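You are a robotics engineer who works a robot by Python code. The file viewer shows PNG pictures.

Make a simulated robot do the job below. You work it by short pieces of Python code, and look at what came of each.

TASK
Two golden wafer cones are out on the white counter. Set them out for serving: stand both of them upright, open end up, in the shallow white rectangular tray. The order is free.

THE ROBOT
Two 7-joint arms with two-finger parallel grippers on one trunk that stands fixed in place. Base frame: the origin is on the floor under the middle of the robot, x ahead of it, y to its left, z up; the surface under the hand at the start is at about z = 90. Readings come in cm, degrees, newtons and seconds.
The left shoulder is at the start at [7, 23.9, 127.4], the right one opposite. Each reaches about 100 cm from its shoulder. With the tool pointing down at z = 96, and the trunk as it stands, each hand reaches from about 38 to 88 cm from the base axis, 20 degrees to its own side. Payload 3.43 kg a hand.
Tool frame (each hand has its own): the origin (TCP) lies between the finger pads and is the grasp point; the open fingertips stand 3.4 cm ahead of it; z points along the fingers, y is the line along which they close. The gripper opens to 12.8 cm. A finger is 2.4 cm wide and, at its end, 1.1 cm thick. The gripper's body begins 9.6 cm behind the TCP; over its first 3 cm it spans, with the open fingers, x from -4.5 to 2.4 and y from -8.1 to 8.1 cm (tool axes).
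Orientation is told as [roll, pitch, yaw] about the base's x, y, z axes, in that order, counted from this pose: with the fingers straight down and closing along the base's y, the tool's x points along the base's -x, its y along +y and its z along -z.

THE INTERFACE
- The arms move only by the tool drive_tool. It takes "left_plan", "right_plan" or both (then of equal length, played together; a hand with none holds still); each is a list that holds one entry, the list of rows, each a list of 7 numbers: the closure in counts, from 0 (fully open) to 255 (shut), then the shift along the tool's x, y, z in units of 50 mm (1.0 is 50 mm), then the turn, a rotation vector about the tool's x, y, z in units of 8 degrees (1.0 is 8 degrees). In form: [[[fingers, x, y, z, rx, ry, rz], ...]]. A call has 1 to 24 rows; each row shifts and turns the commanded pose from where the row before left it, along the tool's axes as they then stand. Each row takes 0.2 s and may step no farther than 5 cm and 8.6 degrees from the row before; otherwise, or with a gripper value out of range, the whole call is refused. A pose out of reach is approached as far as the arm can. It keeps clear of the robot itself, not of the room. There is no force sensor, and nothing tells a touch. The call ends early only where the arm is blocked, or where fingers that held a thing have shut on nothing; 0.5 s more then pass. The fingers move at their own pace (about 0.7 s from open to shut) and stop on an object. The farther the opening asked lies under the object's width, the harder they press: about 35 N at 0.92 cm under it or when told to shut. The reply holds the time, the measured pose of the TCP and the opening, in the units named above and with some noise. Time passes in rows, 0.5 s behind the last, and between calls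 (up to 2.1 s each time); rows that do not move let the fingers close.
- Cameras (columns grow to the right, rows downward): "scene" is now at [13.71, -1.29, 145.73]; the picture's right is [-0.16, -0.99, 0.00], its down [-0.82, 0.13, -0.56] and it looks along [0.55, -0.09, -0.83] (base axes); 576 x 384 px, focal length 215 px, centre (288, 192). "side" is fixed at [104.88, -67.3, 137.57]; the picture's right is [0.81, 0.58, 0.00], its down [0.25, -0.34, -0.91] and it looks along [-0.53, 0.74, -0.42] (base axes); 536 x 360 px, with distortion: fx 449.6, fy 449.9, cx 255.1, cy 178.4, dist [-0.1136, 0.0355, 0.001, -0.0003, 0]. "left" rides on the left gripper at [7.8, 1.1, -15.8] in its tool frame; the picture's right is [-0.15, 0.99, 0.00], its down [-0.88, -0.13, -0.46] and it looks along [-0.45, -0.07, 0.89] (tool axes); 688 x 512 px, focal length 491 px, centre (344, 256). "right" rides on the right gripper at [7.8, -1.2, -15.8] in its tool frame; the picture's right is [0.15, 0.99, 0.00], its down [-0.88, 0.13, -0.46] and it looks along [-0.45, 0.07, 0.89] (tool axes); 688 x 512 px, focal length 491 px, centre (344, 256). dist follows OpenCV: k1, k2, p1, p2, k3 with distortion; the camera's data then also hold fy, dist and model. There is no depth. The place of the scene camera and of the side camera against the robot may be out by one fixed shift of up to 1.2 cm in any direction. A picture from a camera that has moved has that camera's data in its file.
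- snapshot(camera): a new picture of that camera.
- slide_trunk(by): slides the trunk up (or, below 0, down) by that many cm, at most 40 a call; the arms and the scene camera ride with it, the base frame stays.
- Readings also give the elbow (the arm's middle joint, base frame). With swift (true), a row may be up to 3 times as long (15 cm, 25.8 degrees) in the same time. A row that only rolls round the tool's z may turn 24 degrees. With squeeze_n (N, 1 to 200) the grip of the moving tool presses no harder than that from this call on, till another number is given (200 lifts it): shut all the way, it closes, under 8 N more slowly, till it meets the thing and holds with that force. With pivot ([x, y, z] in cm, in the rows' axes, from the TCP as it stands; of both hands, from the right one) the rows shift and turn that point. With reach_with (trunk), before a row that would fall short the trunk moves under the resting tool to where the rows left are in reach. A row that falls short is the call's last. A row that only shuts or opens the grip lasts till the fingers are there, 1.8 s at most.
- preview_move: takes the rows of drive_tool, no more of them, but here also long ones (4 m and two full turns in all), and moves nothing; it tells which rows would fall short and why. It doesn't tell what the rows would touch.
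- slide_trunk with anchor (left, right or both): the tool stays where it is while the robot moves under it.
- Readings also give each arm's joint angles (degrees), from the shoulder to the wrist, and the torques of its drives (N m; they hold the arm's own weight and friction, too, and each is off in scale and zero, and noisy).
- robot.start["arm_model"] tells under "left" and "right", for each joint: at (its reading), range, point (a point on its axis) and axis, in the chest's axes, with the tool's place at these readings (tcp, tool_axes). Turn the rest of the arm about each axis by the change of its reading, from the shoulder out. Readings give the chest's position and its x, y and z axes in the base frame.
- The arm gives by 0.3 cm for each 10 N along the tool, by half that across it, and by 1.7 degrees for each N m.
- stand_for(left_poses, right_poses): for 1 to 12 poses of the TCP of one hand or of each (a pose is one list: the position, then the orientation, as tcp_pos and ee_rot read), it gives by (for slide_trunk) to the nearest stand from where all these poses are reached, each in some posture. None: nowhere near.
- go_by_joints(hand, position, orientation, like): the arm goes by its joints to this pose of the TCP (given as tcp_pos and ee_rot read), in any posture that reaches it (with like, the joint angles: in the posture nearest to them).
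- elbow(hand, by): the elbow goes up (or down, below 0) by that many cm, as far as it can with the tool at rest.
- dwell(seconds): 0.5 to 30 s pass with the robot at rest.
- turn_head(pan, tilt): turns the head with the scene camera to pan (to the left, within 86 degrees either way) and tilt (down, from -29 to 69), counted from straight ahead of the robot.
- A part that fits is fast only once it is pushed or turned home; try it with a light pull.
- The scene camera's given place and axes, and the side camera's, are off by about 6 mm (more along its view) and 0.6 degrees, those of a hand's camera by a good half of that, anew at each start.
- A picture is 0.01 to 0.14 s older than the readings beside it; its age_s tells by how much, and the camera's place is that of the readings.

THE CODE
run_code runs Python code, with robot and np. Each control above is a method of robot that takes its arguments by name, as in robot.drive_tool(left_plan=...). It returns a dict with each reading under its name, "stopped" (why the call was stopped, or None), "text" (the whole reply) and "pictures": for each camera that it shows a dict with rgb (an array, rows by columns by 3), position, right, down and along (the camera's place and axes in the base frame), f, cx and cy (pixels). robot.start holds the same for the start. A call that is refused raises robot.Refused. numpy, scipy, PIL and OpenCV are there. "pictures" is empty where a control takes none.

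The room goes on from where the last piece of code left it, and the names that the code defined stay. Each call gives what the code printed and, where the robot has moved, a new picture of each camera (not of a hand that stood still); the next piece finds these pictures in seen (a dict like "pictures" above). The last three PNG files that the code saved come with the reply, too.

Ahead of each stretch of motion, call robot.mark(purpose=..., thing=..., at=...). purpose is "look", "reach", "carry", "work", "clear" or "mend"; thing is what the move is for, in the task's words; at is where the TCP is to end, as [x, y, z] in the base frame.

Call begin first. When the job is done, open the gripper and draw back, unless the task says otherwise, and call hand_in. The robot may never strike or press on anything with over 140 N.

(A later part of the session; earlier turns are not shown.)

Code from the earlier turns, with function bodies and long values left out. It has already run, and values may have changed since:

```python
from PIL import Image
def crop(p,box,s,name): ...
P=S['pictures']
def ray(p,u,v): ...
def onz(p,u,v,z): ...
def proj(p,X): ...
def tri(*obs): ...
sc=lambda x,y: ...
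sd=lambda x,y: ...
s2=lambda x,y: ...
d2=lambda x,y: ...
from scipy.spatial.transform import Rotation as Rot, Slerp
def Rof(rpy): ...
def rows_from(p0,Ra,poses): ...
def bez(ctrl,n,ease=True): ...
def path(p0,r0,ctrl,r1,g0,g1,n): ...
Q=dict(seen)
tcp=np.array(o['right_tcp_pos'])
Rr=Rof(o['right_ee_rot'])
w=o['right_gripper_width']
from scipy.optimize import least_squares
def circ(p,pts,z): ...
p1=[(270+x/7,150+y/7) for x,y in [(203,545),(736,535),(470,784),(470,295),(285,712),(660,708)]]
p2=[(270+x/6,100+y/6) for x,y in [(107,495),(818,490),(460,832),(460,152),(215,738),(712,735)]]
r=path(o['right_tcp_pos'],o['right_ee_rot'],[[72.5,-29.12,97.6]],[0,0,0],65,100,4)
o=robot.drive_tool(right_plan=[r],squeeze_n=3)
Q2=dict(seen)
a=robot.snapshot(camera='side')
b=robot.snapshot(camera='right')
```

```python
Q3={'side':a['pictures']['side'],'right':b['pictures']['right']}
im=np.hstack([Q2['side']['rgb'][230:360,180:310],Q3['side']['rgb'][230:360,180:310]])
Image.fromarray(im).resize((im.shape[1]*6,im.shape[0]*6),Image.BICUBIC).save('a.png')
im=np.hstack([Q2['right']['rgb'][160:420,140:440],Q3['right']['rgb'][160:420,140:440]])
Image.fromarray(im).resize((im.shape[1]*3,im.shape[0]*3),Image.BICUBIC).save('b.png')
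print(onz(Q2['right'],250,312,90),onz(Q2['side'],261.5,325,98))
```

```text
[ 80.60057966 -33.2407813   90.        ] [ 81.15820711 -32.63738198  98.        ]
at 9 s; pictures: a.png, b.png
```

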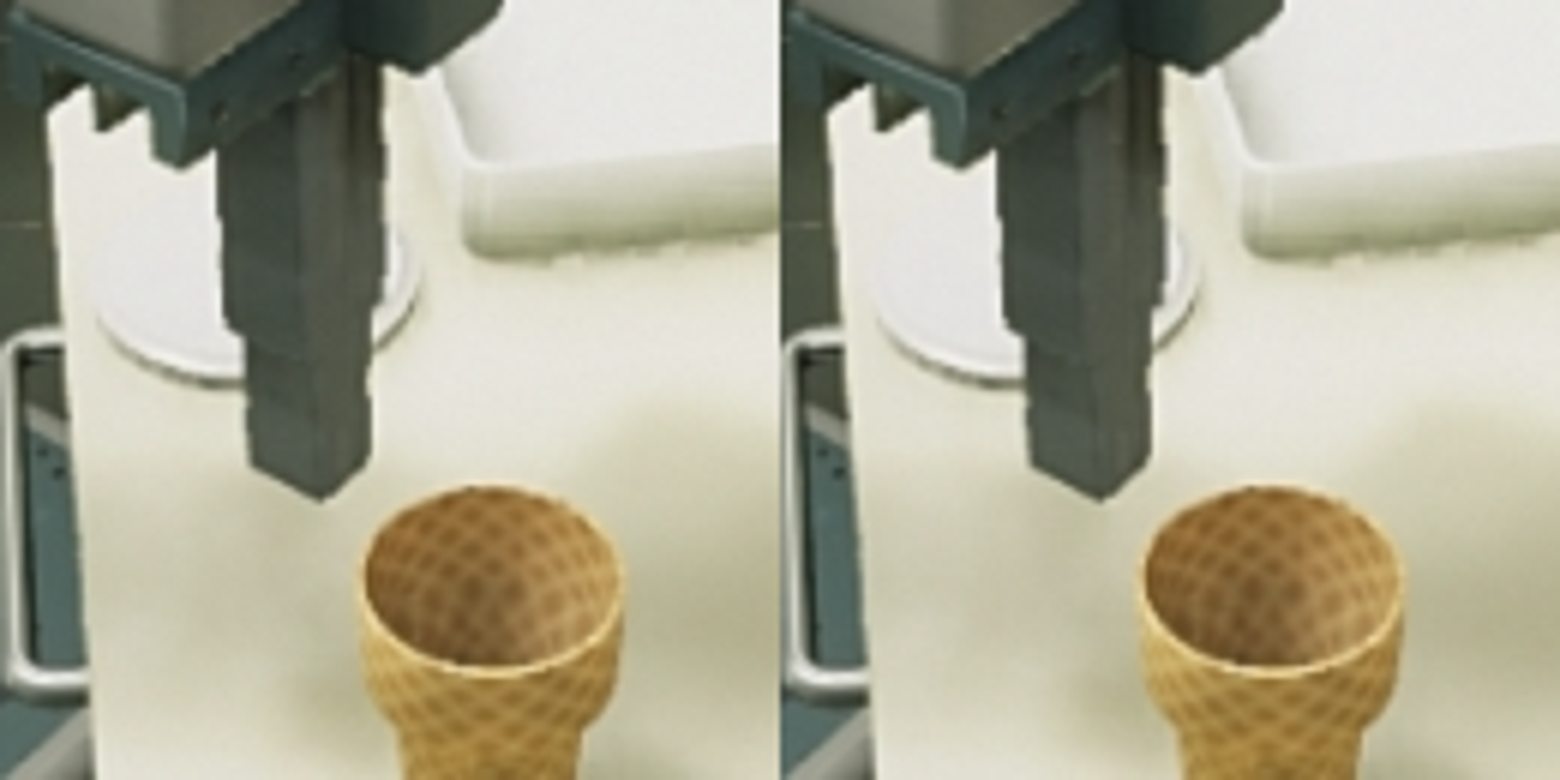

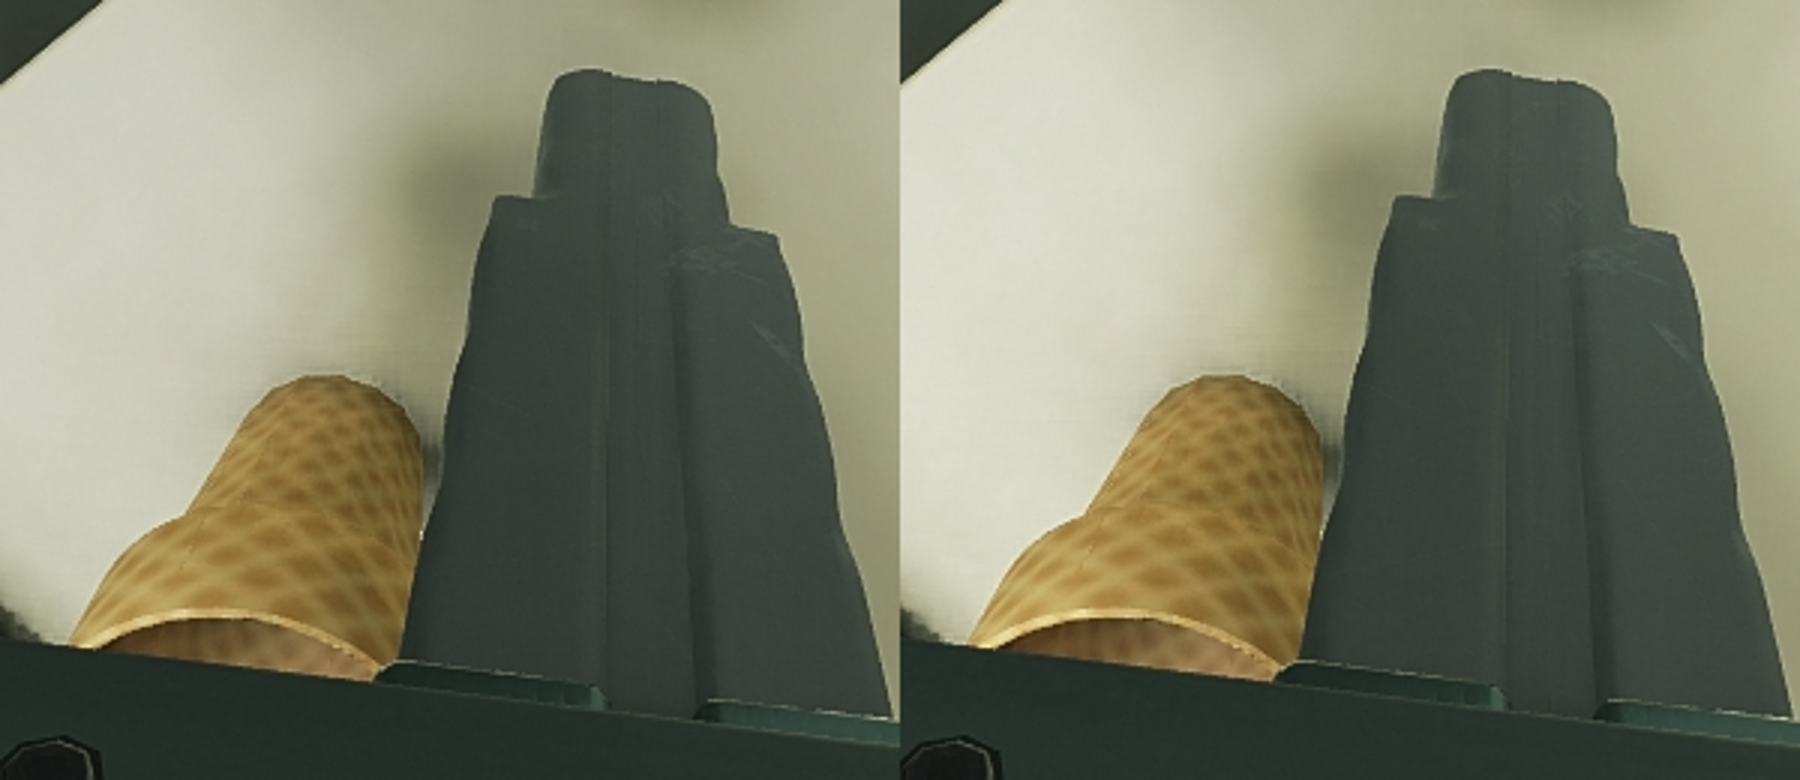

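```python
pts=[(140+x/3,160+y/3) for x,y in [(82,648),(130,621),(180,610),(230,608),(280,615),(330,635),(380,665)]]
print(circ(Q2['right'],pts,98))
pts=[(140+x/3,160+y/3) for x,y in [(250,410),(272,387),(305,376),(342,376),(378,388),(405,408),(420,435)]]
print(circ(Q2['right'],pts,90))
print(onz(Q2['side'],180+492/6,230+582/6,98)-[.85,.45,0])
robot.mark(purpose="mend",thing="golden wafer cone",at=[80.5,-33.2,97.0])
wp=[([72.4,-29.7,97.3],65),([72.4,-31.0,97.3],65),([72.6,-32.2,97.2],65),([73.2,-32.9,97.2],65),([74.2,-33.2,97.1],65)]
r=rows_from(o['right_tcp_pos'],Rof([0,0,0]),[(q,Rof([0,0,0]),g) for q,g in wp])
o=robot.drive_tool(right_plan=[r]);print(o['right_tcp_pos'],o['right_gripper_width'],o['stopped'])
Q4=o['pictures']
if o['right_gripper_width']>9:
    r=path(o['right_tcp_pos'],o['right_ee_rot'],[[80.5,-33.25,97.0]],[0,0,0],65,65,4)
    o=robot.drive_tool(right_plan=[r]);print(o['text'])
```

```text
[ 80.41 -33.23   2.75]
[ 80.55 -33.21   1.73]
[ 80.55613419 -33.33703276  98.        ]
[74.04, -33.38, 97.14] 9.57 None
clock: 12.6
left_tcp_pos: [69.09, 27.13, 116.5]
left_ee_rot: [0.0, 0.1, 0.1]
left_gripper_width: 12.81
left_joint angles: [92.3, 36.8, -73.6, 80.9, -91.2, 107.7, -135.8]
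left_joint torques: [27.36, 1.85, 11.11, 3.58, -0.38, -0.46, -0.36]
left_elbow: [43.33, 47.22, 130.26]
right_tcp_pos: [80.58, -32.84, 97.17]
right_ee_rot: [-0.2, -0.1, 0.2]
right_gripper_width: 9.57
right_joint angles: [82.3, 25.2, -82.3, 42.0, -98.2, 87.5, -163.7]
right_joint torques: [28.87, 3.16, 3.42, 4.66, -0.54, 0.4, -0.24]
right_elbow: [46.67, -39.3, 122.77]
right joints allow a turn about the tool's z of: [340.0, 0.0]
trunk travel left (down, up): [-75.8, 18.2]
chest position: [0.69, 0.03, 127.74]
chest axes: [[1.0, 0.0001, -0.0052], [-0.0001, 1.0, -0.0001], [0.0052, 0.0001, 1.0]]
head pan, tilt: [-9.0, 55.9]
at 13 s; pictures: scene, right, side
```

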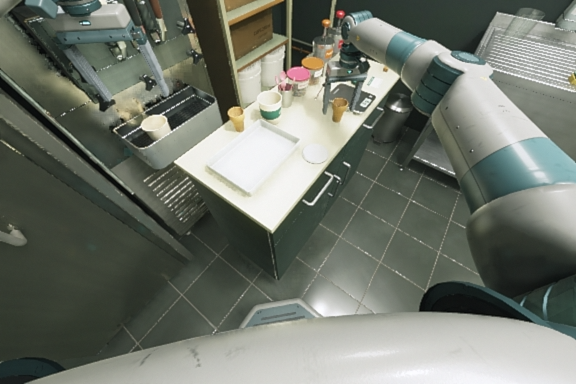

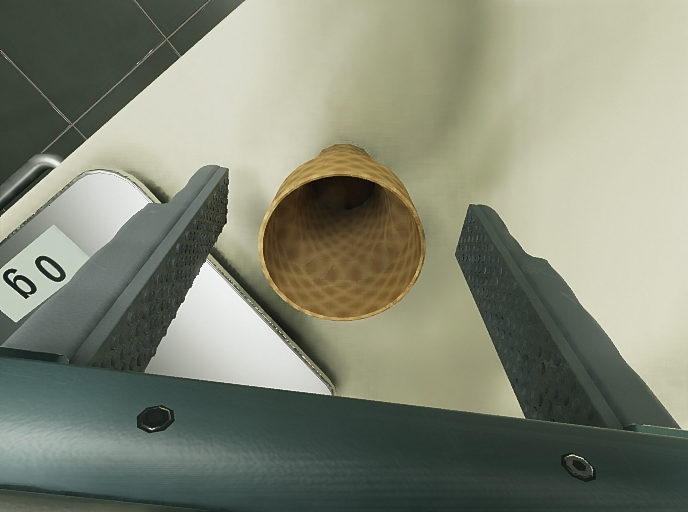

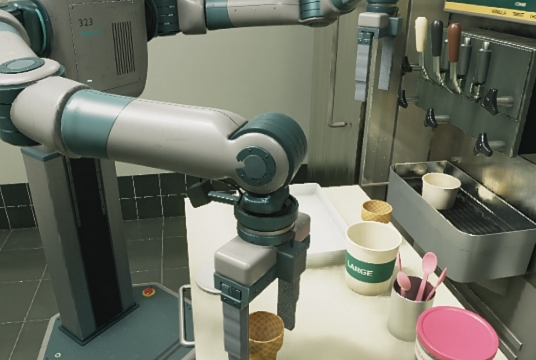

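```python
from PIL import ImageDraw
Q5=dict(seen);p=Q5['right']
pts=[(258,243),(426,246),(342,321),(343,175),(285,300),(400,300)]
print(circ(p,pts,98),p['position'])
def overlay(p,o,h,box,s,name,circles=()):
    tcp=np.array(o[h+'_tcp_pos']);Rr=Rof(o[h+'_ee_rot']);w=o[h+'_gripper_width']
    im=Image.fromarray(p['rgb']).crop(box); im=im.resize((im.width*s,im.height*s),Image.BICUBIC);d=ImageDraw.Draw(im)
    f=lambda X:[tuple(x) for x in (proj(p,np.array(X))-box[:2])*s]
    for z,c in ((3.4,'red'),(tcp[2]-98,'cyan')):
        d.line(f([tcp+Rr@[1.2*sx,sy*w/2,z] for sx,sy in((1,1),(1,-1),(-1,-1),(-1,1),(1,1))]),fill=c)
    for x,y,z,r in circles:
        d.line(f([[x+r*np.cos(t),y+r*np.sin(t),z] for t in np.linspace(0,6.284,60)]),fill='blue')
    im.save(name)
c=circ(p,pts,98)
overlay(p,o,'right',(150,120,550,400),3,'a.png',[(c[0],c[1],98,c[2])])
```

```text
[ 80.38 -33.06   2.82] [ 72.87 -34.07 112.98]
at 13 s; pictures: a.png
```

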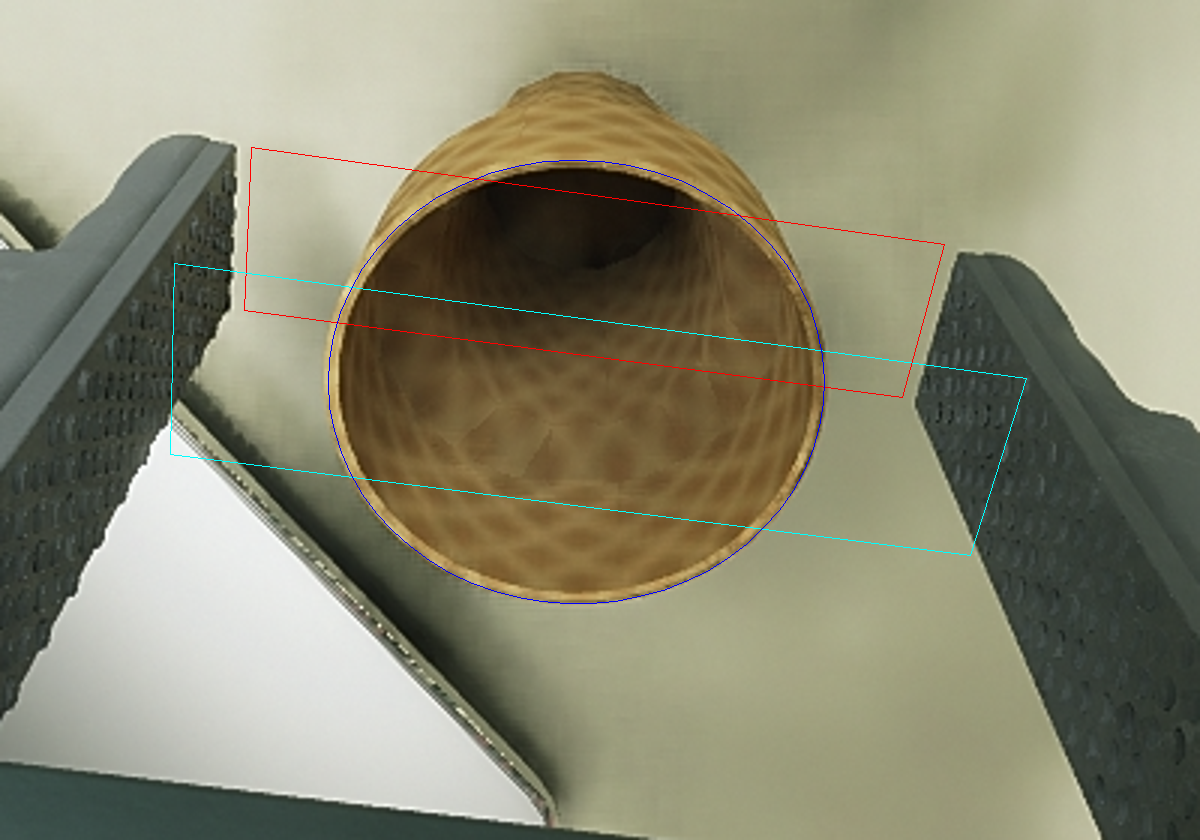

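```python
r=[[95,0.03,-0.04,0,0,0,0],[120,0,0,0,0,0,0],[135,0,0,0,0,0,0],[144,0,0,0,0,0,0]]
o=robot.drive_tool(right_plan=[r],squeeze_n=3);print(o['text'])
overlay(o['pictures']['right'],o,'right',(150,120,550,400),3,'a.png',[(c[0],c[1],98,c[2])]) if 'right' in o['pictures'] else None
```

```text
clock: 15.3
left_tcp_pos: [68.99, 27.03, 116.48]
left_ee_rot: [0.0, 0.1, 0.1]
left_gripper_width: 12.81
left_joint angles: [92.2, 36.8, -73.6, 81.0, -91.1, 107.7, -135.7]
left_joint torques: [27.48, 1.99, 11.24, 3.53, -0.38, -0.45, -0.36]
left_elbow: [43.33, 47.22, 130.26]
right_tcp_pos: [80.46, -32.9, 97.14]
right_ee_rot: [-0.3, -0.1, 0.2]
right_gripper_width: 5.64
right_joint angles: [82.3, 25.8, -82.4, 43.1, -98.3, 87.5, -163.2]
right_joint torques: [28.57, 3.22, 2.84, 4.21, -0.46, 0.29, -0.24]
right_elbow: [46.48, -39.78, 122.78]
right joints allow a turn about the tool's z of: [340.0, 0.0]
trunk travel left (down, up): [-75.8, 18.2]
chest position: [0.7, 0.04, 127.74]
chest axes: [[1.0, 0.0, -0.0052], [0.0, 1.0, -0.0001], [0.0052, 0.0001, 1.0]]
head pan, tilt: [-9.0, 55.9]
at 15 s; pictures: scene, right, side
```

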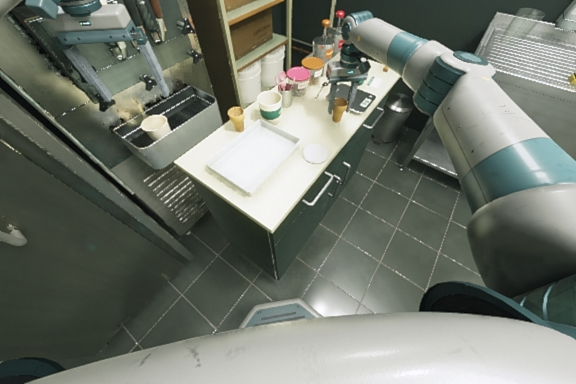

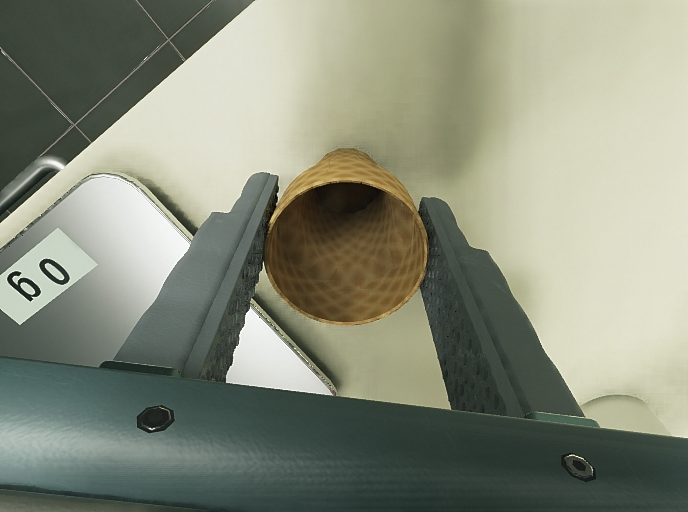

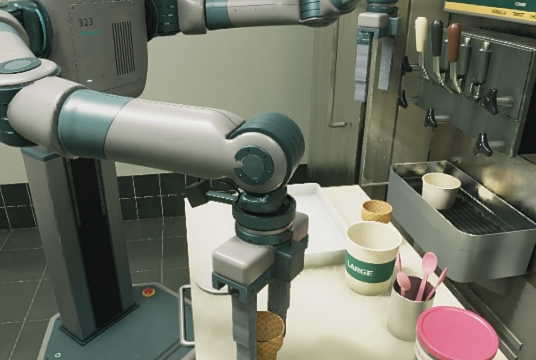

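```python
Q6=dict(seen)
o=robot.drive_tool(right_plan=[[[151,0,0,0,0,0,0]]],squeeze_n=3);print(o['right_gripper_width'],o['right_tcp_pos'],o['stopped'],o['clock'])
b=robot.snapshot(camera='right')['pictures']['right']
im=np.hstack([Q6['right']['rgb'][130:350,230:470],b['rgb'][130:350,230:470]])
Image.fromarray(im).resize((im.shape[1]*4,im.shape[0]*4),Image.BICUBIC).save('b.png')
```

```text
5.5 [80.45, -32.89, 97.13] None 15.8
at 16 s; pictures: scene, side, b.png
```

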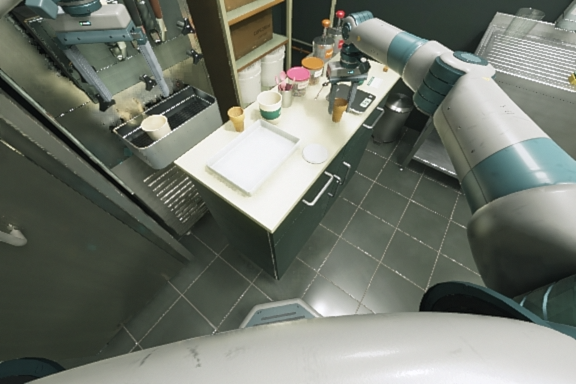

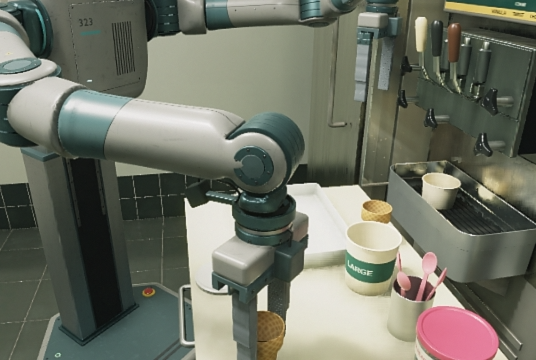

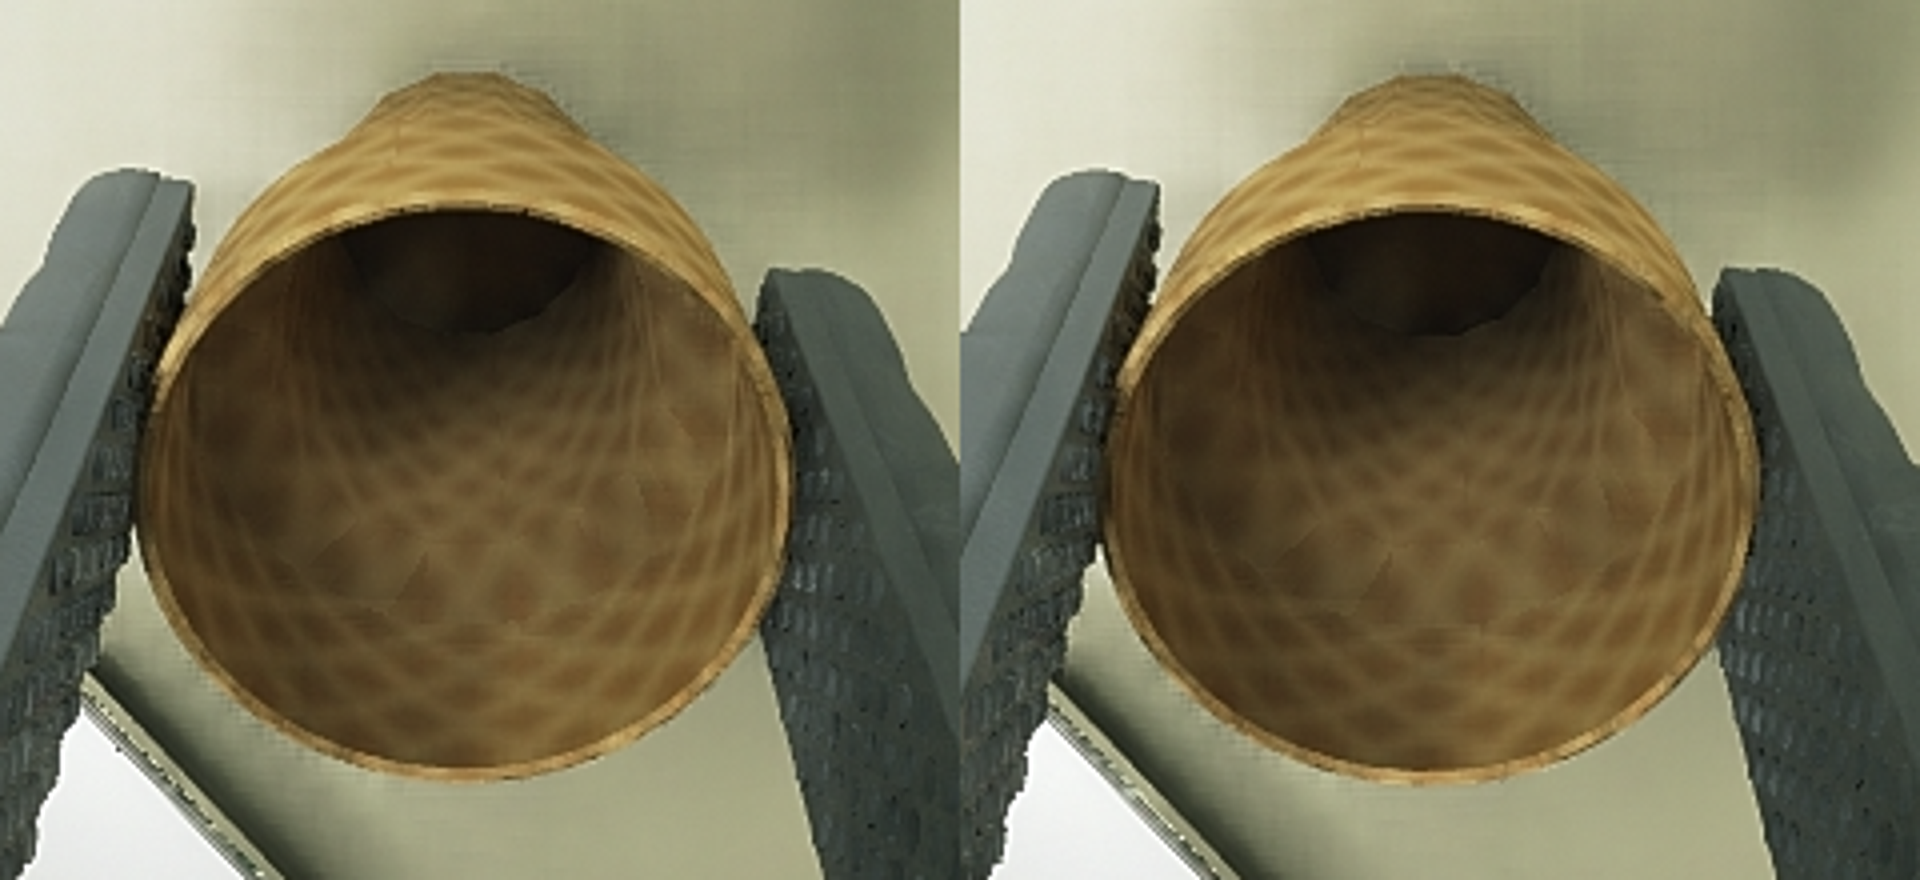

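```python
Qg=b
C=[onz(P['right'],503,172,93.2),onz(P['left'],50,300,93.2),onz(P['left'],197,45,93.2)]
print(np.round(C,1),(C[0]+C[2])/2,C[0]+C[2]-C[1])
robot.mark(purpose="carry",thing="golden wafer cone",at=[68.9,-3.6,97.5])
r=path(o['right_tcp_pos'],o['right_ee_rot'],[[80.45,-32.9,99],[80.2,-32.3,99.8]],[0,0,0],151,151,3)
o=robot.drive_tool(right_plan=[r]);print(o['right_gripper_width'],o['right_tcp_pos'],o['stopped'],o['clock'])
```

```text
[[ 67.6 -16.2  93.2]
 [ 81.8  -2.7  93.2]
 [ 62.4  17.1  93.2]] [64.98053067  0.45508709 93.2       ] [48.18978215  3.64875875 93.2       ]
5.51 [80.21, -32.78, 99.76] None 17.0
at 17 s; pictures: scene, right, side
```

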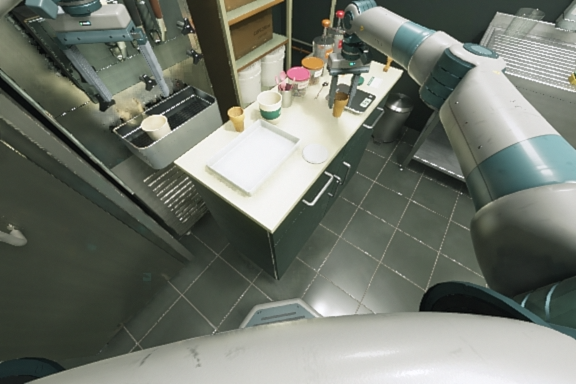

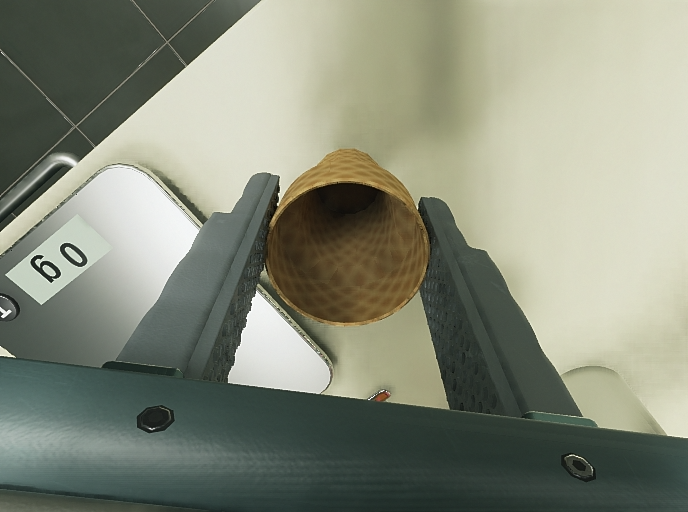

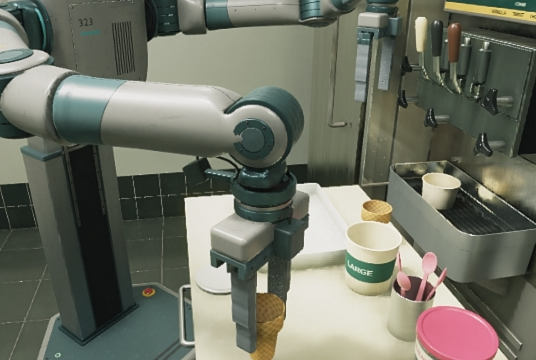

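```python
ctrl=[[78.5,-29,106],[69,-3.7,109],[69,-3.7,103],[69,-3.7,98.6]]
print(bez([o['right_tcp_pos']]+ctrl,14)[0].round(1))
r=path(o['right_tcp_pos'],[0,0,0],ctrl,[0,0,0],151,151,14)
t=robot.preview_move(right_plan=[r])['text'];print(t)
if t.startswith('every'):
    o=robot.drive_tool(right_plan=[r]);print(o['text'])
```

```text
[[ 79.9 -32.1 100.6]
 [ 79.4 -30.7 101.7]
 [ 78.6 -28.7 102.8]
 [ 77.6 -26.3 103.7]
 [ 76.5 -23.4 104.5]
 [ 75.3 -20.3 105.1]
 [ 74.1 -17.1 105.5]
 [ 72.8 -13.8 105.6]
 [ 71.6 -10.6 105.4]
 [ 70.5  -7.8 104.7]
 [ 69.6  -5.4 103.4]
 [ 69.1  -4.1 101.5]
 [ 69.   -3.7  99.8]
 [ 69.   -3.7  98.6]]
every row is in reach
clock: 20.9
left_tcp_pos: [68.98, 27.19, 116.31]
left_ee_rot: [0.0, 0.1, 0.1]
left_gripper_width: 12.81
left_joint angles: [92.2, 36.8, -73.6, 81.0, -91.2, 107.7, -135.7]
left_joint torques: [27.59, 1.88, 11.11, 3.48, -0.38, -0.46, -0.36]
left_elbow: [43.33, 47.22, 130.26]
right_tcp_pos: [68.94, -3.55, 98.29]
right_ee_rot: [-0.2, -0.2, -0.3]
right_gripper_width: 5.51
right_joint angles: [81.6, 14.2, -84.2, 75.2, -99.2, 91.2, -119.3]
right_joint torques: [27.63, 1.99, 5.97, 3.95, -0.36, 0.31, -0.32]
right_elbow: [48.56, -30.97, 122.07]
right joints allow a turn about the tool's z of: [300.0, -50.0]
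trunk travel left (down, up): [-75.8, 18.2]
chest position: [0.66, 0.11, 127.84]
chest axes: [[1.0, 0.0, -0.0051], [0.0, 1.0, -0.0009], [0.0051, 0.0009, 1.0]]
head pan, tilt: [-9.0, 55.9]
at 21 s; pictures: scene, right, side
```

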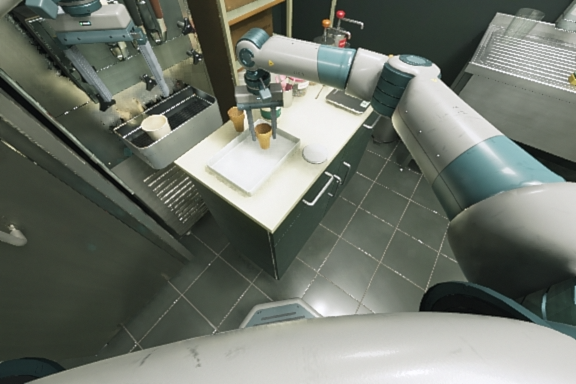

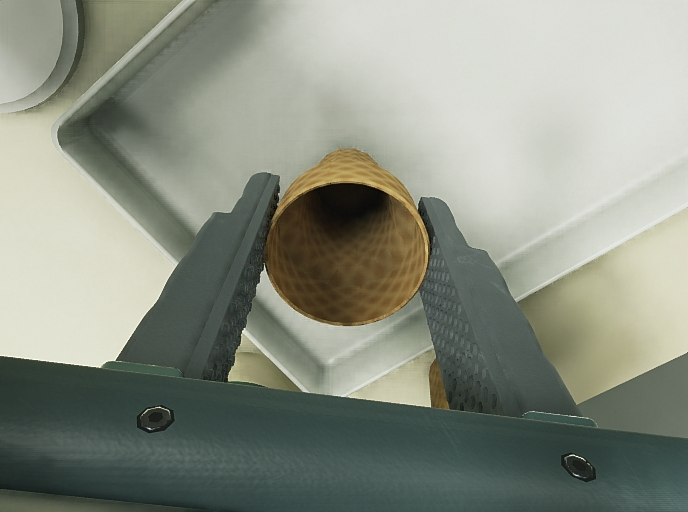

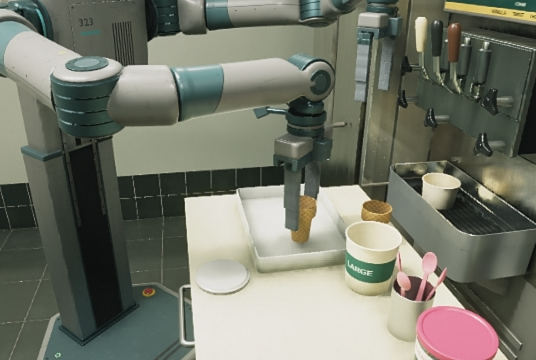

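```python
Q7=dict(seen)
print('floor corner',tri((Q7['right'],327,364),(P['left'],60,281)),'rim corner',tri((Q7['right'],54,135),(Q['right'],601,117),(P['right'],503,172)))
r=[[151,0,0,d/5,0,0,0] for d in (0.4,0.28,0.15)]
o=robot.drive_tool(right_plan=[r]);print(o['right_gripper_width'],o['right_tcp_pos'],o['stopped'],o['right_joint torques'])
b=robot.snapshot(camera='right')['pictures']['right']
im=np.hstack([Q7['right']['rgb'][110:350,230:470],b['rgb'][110:350,230:470]])
Image.fromarray(im).resize((im.shape[1]*4,im.shape[0]*4),Image.BICUBIC).save('b.png')
```

```text
floor corner (array([81.17, -2.99, 90.37]), [0.12, 0.12]) rim corner (array([ 67.81, -16.1 ,  93.63]), [0.06, 0.33, 0.38])
5.51 [69.02, -3.44, 97.56] None [26.91, 0.82, 5.85, 4.08, -0.57, 0.27, -0.27]
at 22 s; pictures: scene, right, side, b.png
```

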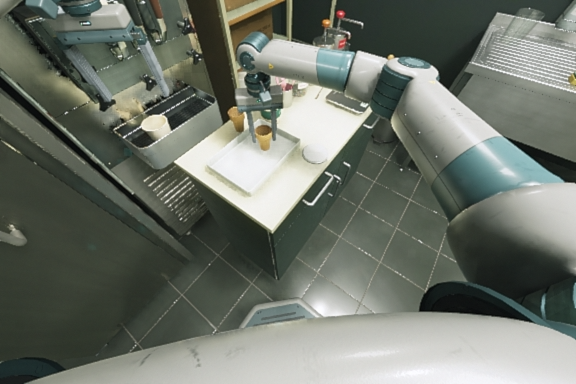

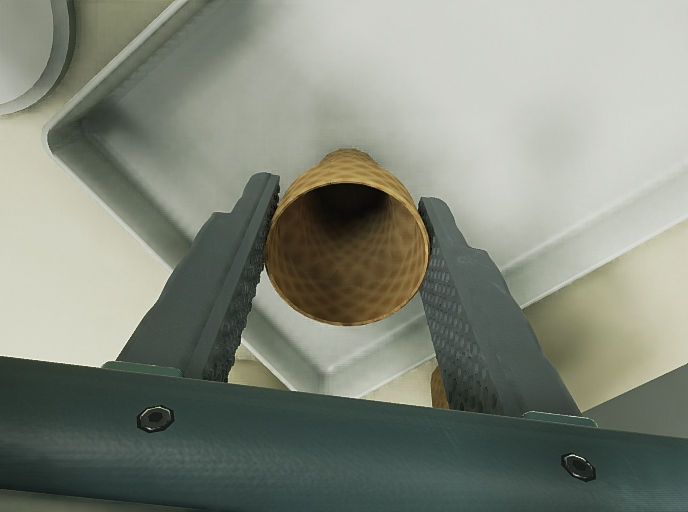

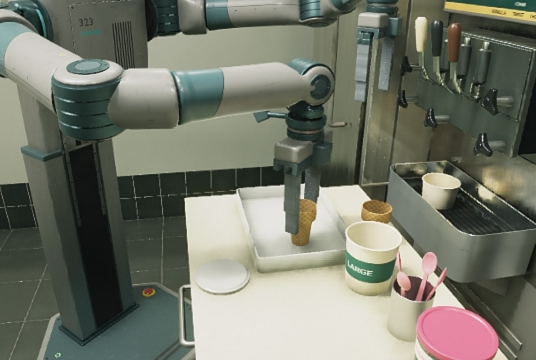

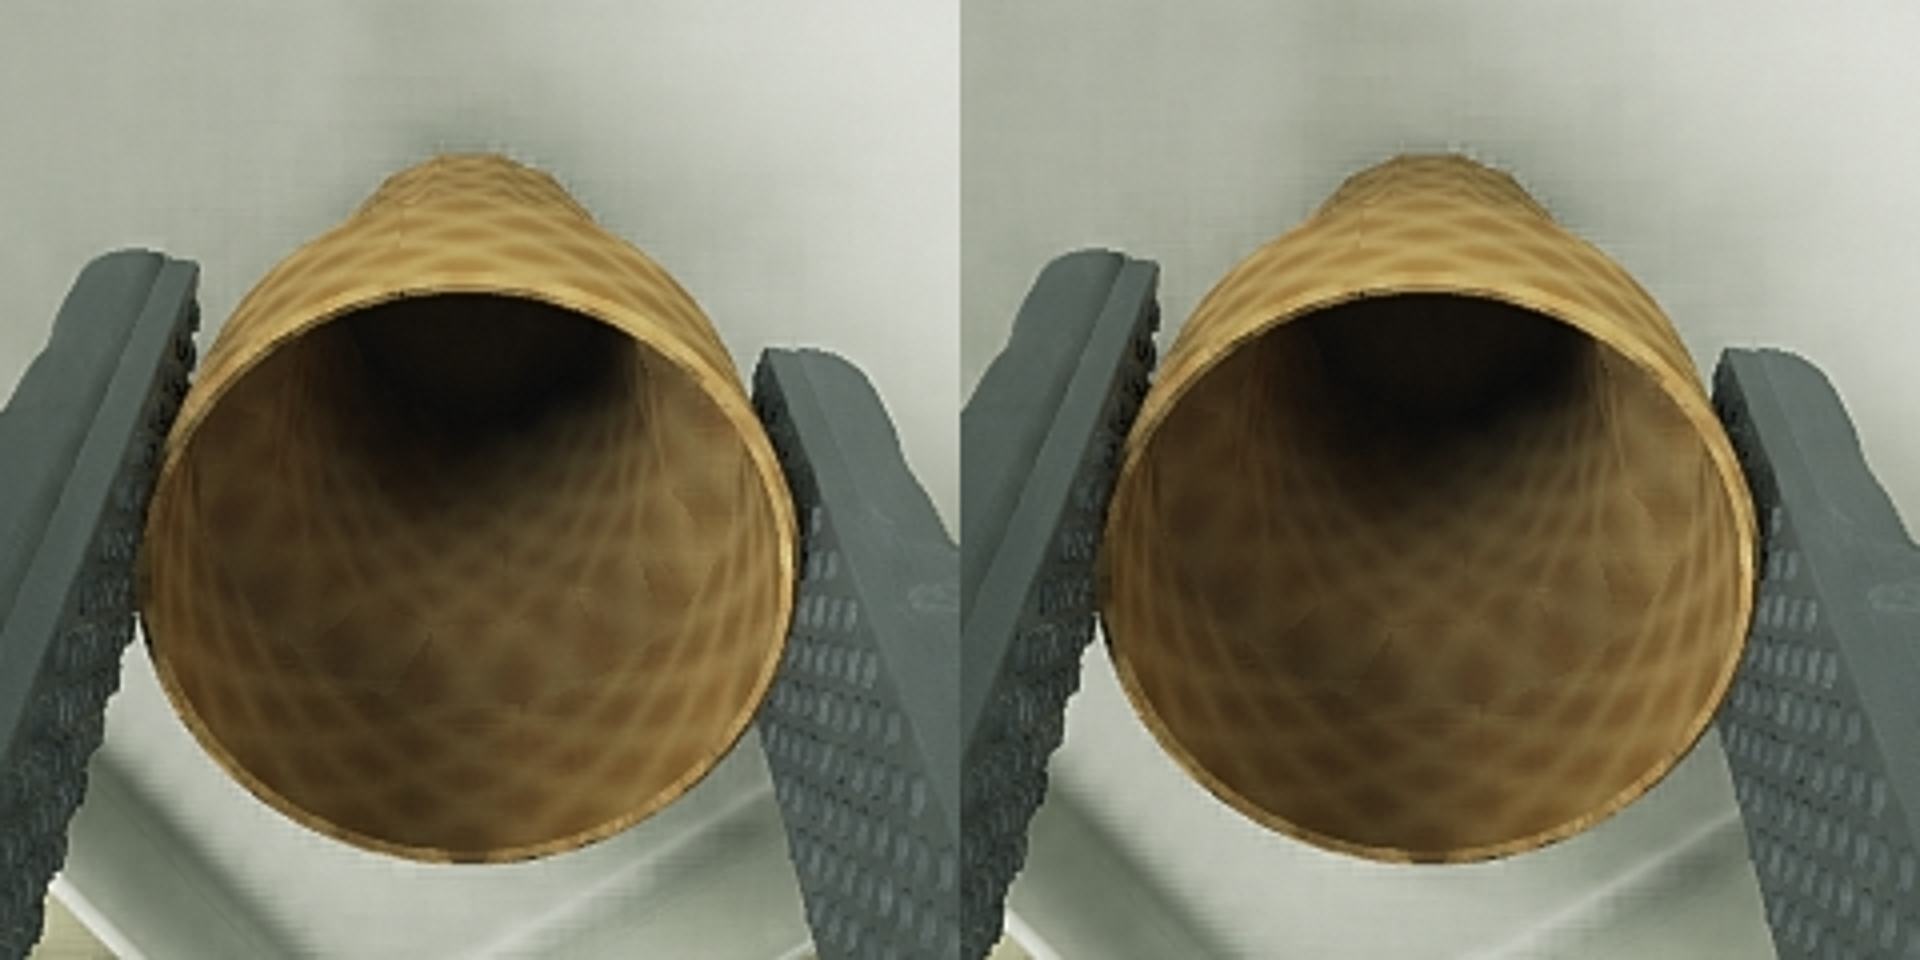

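```python
Q8=b
o=robot.drive_tool(right_plan=[[[151,0,0,0.15/5,0,0,0]]]);print(o['right_tcp_pos'])
Q9=robot.snapshot(camera='right')['pictures']['right']
robot.mark(purpose="clear",thing="golden wafer cone",at=[60,-30,113])
o=robot.drive_tool(right_plan=[[[g,0,0,0,0,0,0] for g in (135,80)]]);print(o['right_gripper_width'],o['right_tcp_pos'],o['stopped'])
b=robot.snapshot(camera='right')['pictures']['right']
im=np.hstack([q['rgb'][110:350,230:470] for q in (Q8,Q9,b)])
Image.fromarray(im).resize((im.shape[1]*3,im.shape[0]*3),Image.BICUBIC).save('b.png')
```

```text
[69.12, -3.53, 97.48]
8.73 [69.15, -3.51, 97.44] None
at 23 s; pictures: scene, right, side
```

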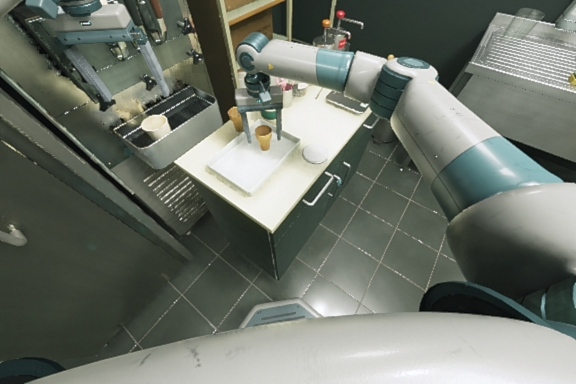

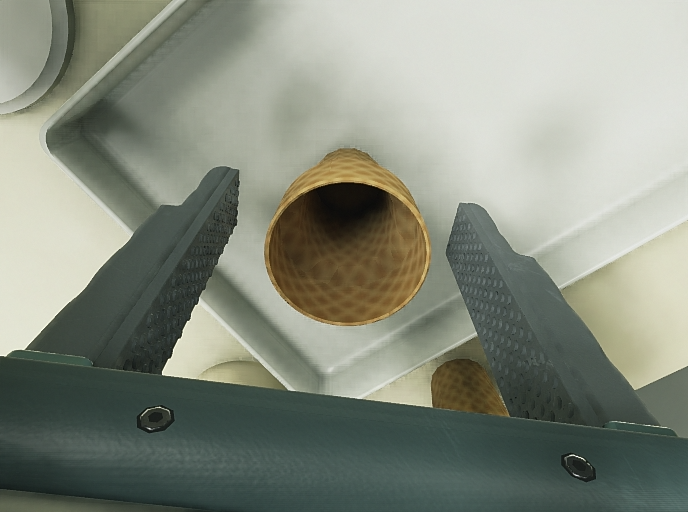

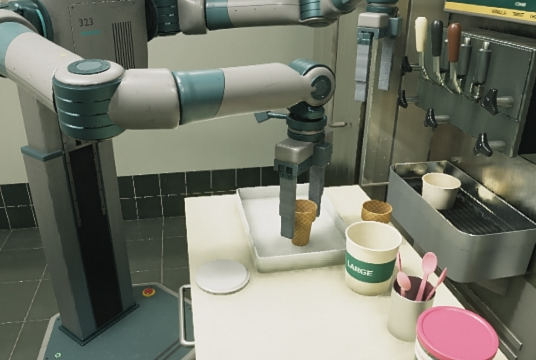

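```python
Q10=dict(seen)
crop(Q10['right'],(180,330,540,430),4,'a.png')
pts=[(x/5,200+y/5) for x,y in [(385,572),(369,530),(374,485),(398,445),(440,416),(480,406),(520,405)]]
print('B rim left cam',circ(P['left'],pts,98))
print('B base right cam',circ(Q10['right'],[(431,384),(434,372),(443,363),(456,359),(470,360),(482,366)],90))
print('B rim side',circ(P['side'],[sd(x,y)[1:] for x,y in[(767,183),(891,195),(828,159),(830,217)]],98))
cp=[sd(x,y)[1:] for x,y in[(704,298),(929,312),(816,245),(818,366)]]
for z in(99,99.5,100): print('cup rim side',z,circ(P['side'],cp,z),'left',[onz(P['left'],x/5,200+y/5,z).round(1) for x,y in[(0,728),(75,782),(138,855)]],'right',[onz(P['right'],u,v,z).round(1) for u,v in[(514,405),(522,382),(545,366)]])
for rot in ([0,0,0],[0,-10,0],[0,-15,-15],[0,-20,-15],[0,-20,-25],[0,-25,-25]):
    r=path(o['right_tcp_pos'],[0,0,0],[[69,-3.5,110],[78,5,110],[80.7,4.6,97.1]],rot,80,80,12)
    print(rot,robot.preview_move(right_plan=[r])['text'])
```

```text
B rim left cam [80.87  5.45  2.77]
B base right cam [80.82  5.27  1.71]
B rim side [81.29  4.64  2.84]
cup rim side 99 [85.1  -6.65  4.55] left [array([82.4, -4.2, 99. ]), array([83.7, -3.5, 99. ]), array([85.4, -3.1, 99. ])] right [array([ 86.5, -11.2,  99. ]), array([ 83.9, -11.3,  99. ]), array([81.9, -9.9, 99. ])]
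cup rim side 99.5 [85.35 -7.44  4.49] left [array([82.1, -3.7, 99.5]), array([83.4, -3. , 99.5]), array([85. , -2.6, 99.5])] right [array([ 86.1, -11.5,  99.5]), array([ 83.5, -11.6,  99.5]), array([ 81.6, -10.3,  99.5])]
cup rim side 100 [85.61 -8.22  4.43] left [array([ 81.8,  -3.2, 100. ]), array([ 83. ,  -2.5, 100. ]), array([ 84.6,  -2.2, 100. ])] right [array([ 85.6, -11.8, 100. ]), array([ 83.1, -11.9, 100. ]), array([ 81.2, -10.6, 100. ])]
[0, 0, 0] right hand would fall short: row 9, 10, 11, 12 (row 9: the arm is stretched; short by 0.8 cm and 0.0 degrees; no clear posture reaches the last pose from here; it does with the tool turned by [21.0, -21.0, 0.0] degrees about the base axes; with reach_with the robot looks for a place from which the rows are in reach)
[0, -10, 0] every row is in reach
[0, -15, -15] every row is in reach
[0, -20, -15] every row is in reach
[0, -20, -25] every row is in reach
[0, -25, -25] every row is in reach
at 23 s; pictures: scene, side, a.png
```

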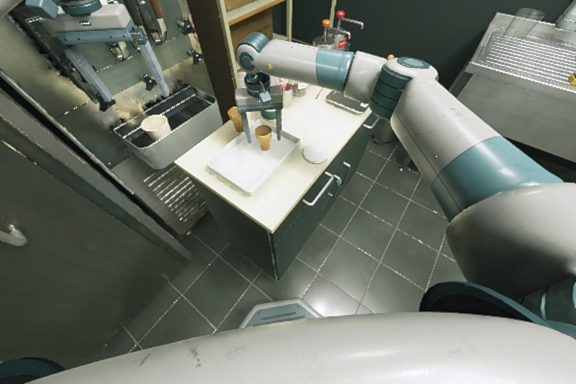

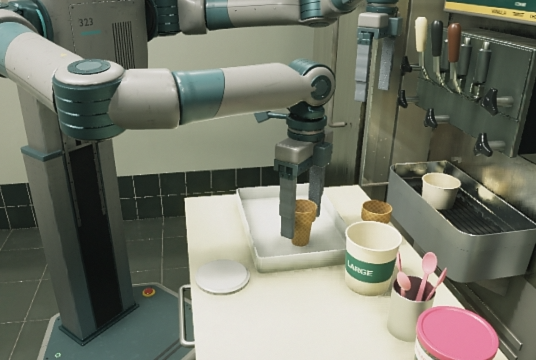

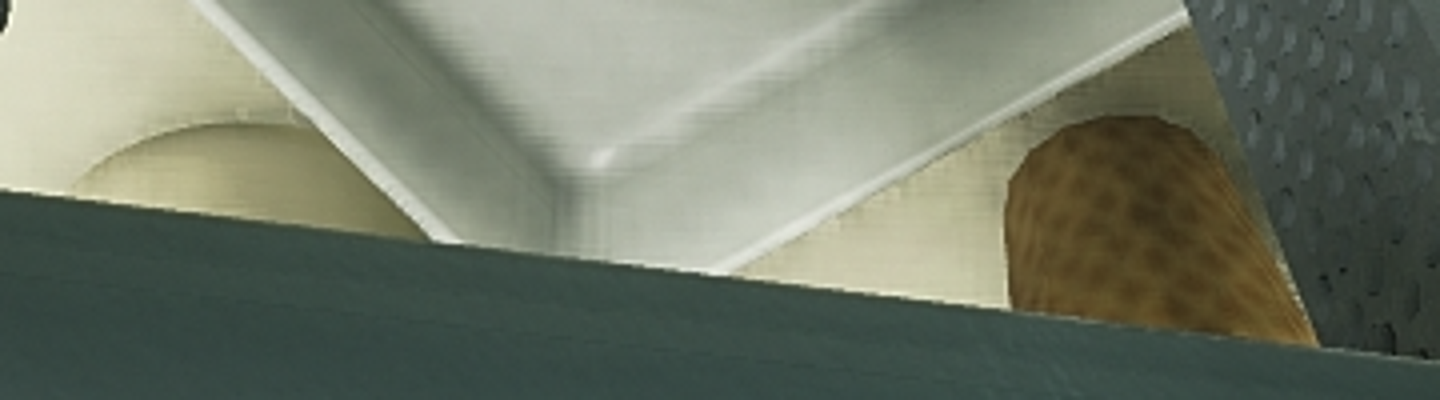

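```python
def clearance(p0,r0,ctrl,r1,w,obs):
    pts,s=bez([p0]+list(ctrl),60,False);sl=Slerp([0,1],Rot.from_matrix([Rof(r0),Rof(r1)]))
    F=np.array([[x,sy*(w/2+t),z] for x in(-1.2,0,1.2) for sy in(-1,1) for z in np.arange(3.4,-10,-1) for t in(0,1.2 if z>0.5 else 2.3)])
    X=np.vstack([q+F@sl(min(t,1)).as_matrix().T for q,t in zip(pts,s)])
    return [round(float(np.min(np.hypot(np.maximum(0,np.hypot(X[:,0]-x,X[:,1]-y)-r),np.maximum(0,X[:,2]-z)))),2) for x,y,z,r in obs]
obs=[(69.1,-3.55,98.3,2.85),(80.85,5.3,98,2.85),(85,-7.1,99.6,4.6)]
rotB=[0,-15,-10]
G=np.array([80.75,5.3,98.0]);pre=G-5.5*Rof(rotB)[:,2];print(pre)
ctrl=[[69.3,-3.5,104],[70,-3.5,108],[77.5,5.8,110],pre]
cl=clearance(o['right_tcp_pos'],[0,0,0],ctrl,rotB,8.7,obs);print(cl)
r=path(o['right_tcp_pos'],[0,0,0],ctrl,rotB,80,80,11)
t=robot.preview_move(right_plan=[r])['text'];print(t)
if min(cl)>1.1 and t.startswith('every'):
    robot.mark(purpose="reach",thing="second golden wafer cone",at=list(map(float,G)))
    o=robot.drive_tool(right_plan=[r]);print(o['text'])
```

```text
[ 79.34812149   5.54718901 103.31259204]
[1.29, 2.52, 3.71]
every row is in reach
clock: 26.1
left_tcp_pos: [68.97, 27.2, 116.32]
left_ee_rot: [0.0, 0.1, 0.1]
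left_gripper_width: 12.81
left_joint angles: [92.3, 36.7, -73.6, 81.0, -91.1, 107.7, -135.6]
left_joint torques: [27.2, 2.39, 11.28, 3.27, -0.4, -0.47, -0.38]
left_elbow: [43.33, 47.22, 130.26]
right_tcp_pos: [79.27, 5.59, 103.46]
right_ee_rot: [0.0, -15.2, -10.4]
right_gripper_width: 8.73
right_joint angles: [87.6, -3.2, -86.6, 49.7, -107.9, 84.0, -116.3]
right_joint torques: [28.32, 1.71, 3.79, 3.39, -0.71, 0.23, -0.27]
right_elbow: [49.73, -18.29, 126.23]
right joints allow a turn about the tool's z of: [300.0, -50.0]
trunk travel left (down, up): [-75.8, 18.2]
chest position: [0.69, 0.21, 127.78]
chest axes: [[1.0, 0.0001, -0.0052], [-0.0001, 1.0, -0.0014], [0.0052, 0.0014, 1.0]]
head pan, tilt: [-9.0, 55.9]
at 26 s; pictures: scene, right, side
```

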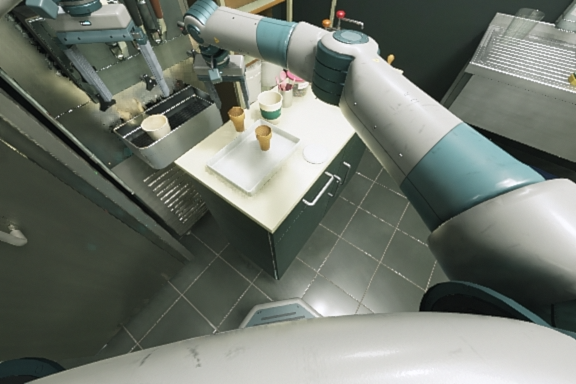

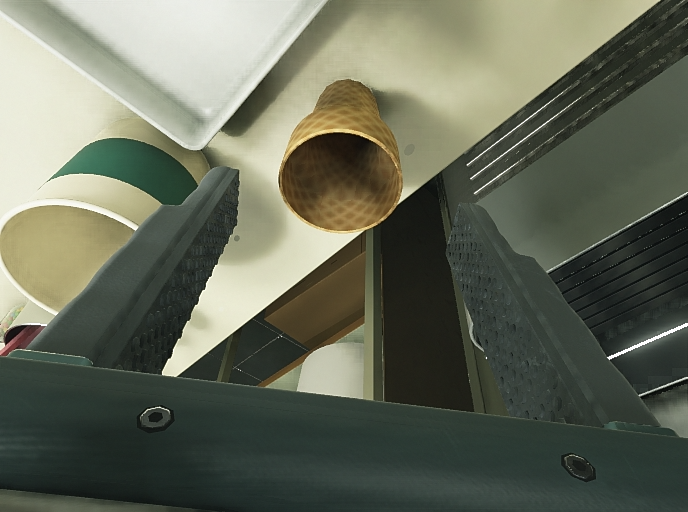

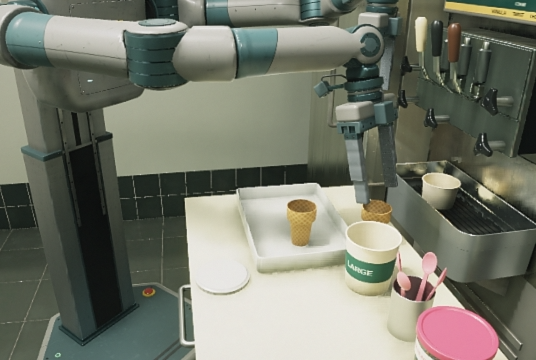

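```python
Q11=dict(seen)
cB=circ(Q11['right'],[(278,178),(403,181),(340,128),(341,233),(297,215),(385,217)],98);print(cB)
assert np.hypot(cB[0]-80.85,cB[1]-5.3)<0.7
G=np.array([cB[0]-0.1,cB[1]-0.03,98.0])
r=path(o['right_tcp_pos'],rotB,[G],rotB,80,92,4)
o=robot.drive_tool(right_plan=[r]);print(o['right_tcp_pos'],o['right_ee_rot'],o['right_gripper_width'],o['stopped'])
overlay(o['pictures']['right'],o,'right',(150,80,550,360),3,'a.png',[(cB[0],cB[1],98,cB[2])]) if 'right' in o['pictures'] else None
```

```text
[80.32  5.14  2.81]
[80.11, 5.07, 98.18] [-0.2, -15.1, -10.4] 8.12 None
at 28 s; pictures: scene, right, side
```

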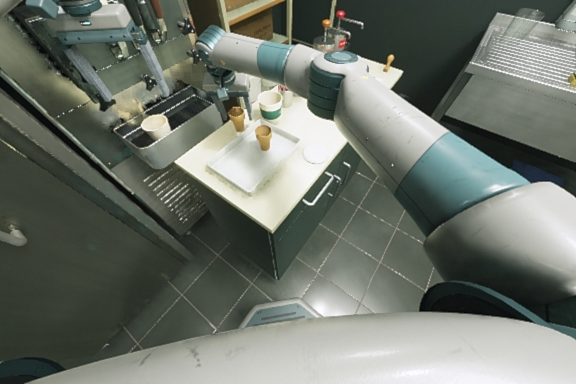

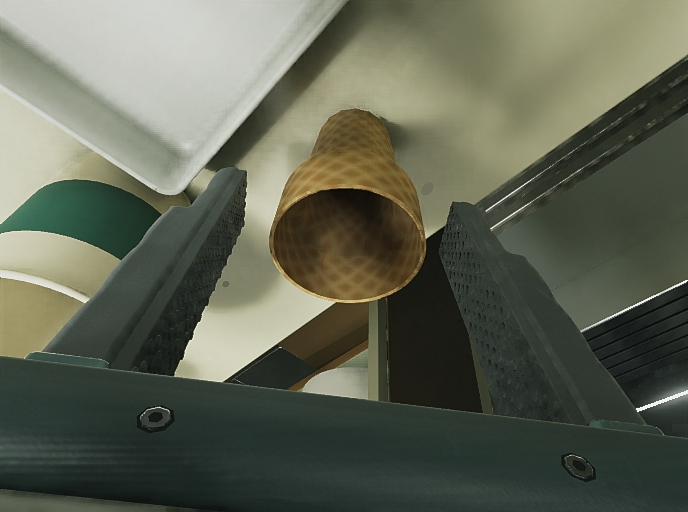

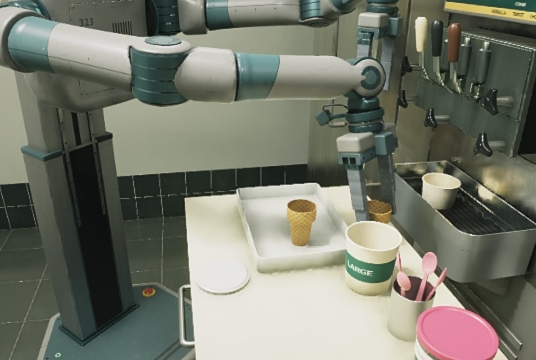

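```python
Q12=dict(seen)
cB=circ(Q12['right'],[(269,240),(426,245),(347,184),(350,303),(292,283),(403,287)],98);print(cB)
assert np.hypot(cB[0]-o['right_tcp_pos'][0],cB[1]-o['right_tcp_pos'][1])<0.45
o=robot.drive_tool(right_plan=[[[g,0,0,0,0,0,0] for g in (120,135,144,151)]],squeeze_n=3);print(o['right_tcp_pos'],o['right_ee_rot'],o['right_gripper_width'],o['stopped'])
zB=o['right_tcp_pos'][2]
```

```text
[80.39  4.99  2.85]
[80.09, 5.06, 98.17] [-0.2, -15.2, -10.4] 5.46 None
at 31 s; pictures: scene, right, side
```

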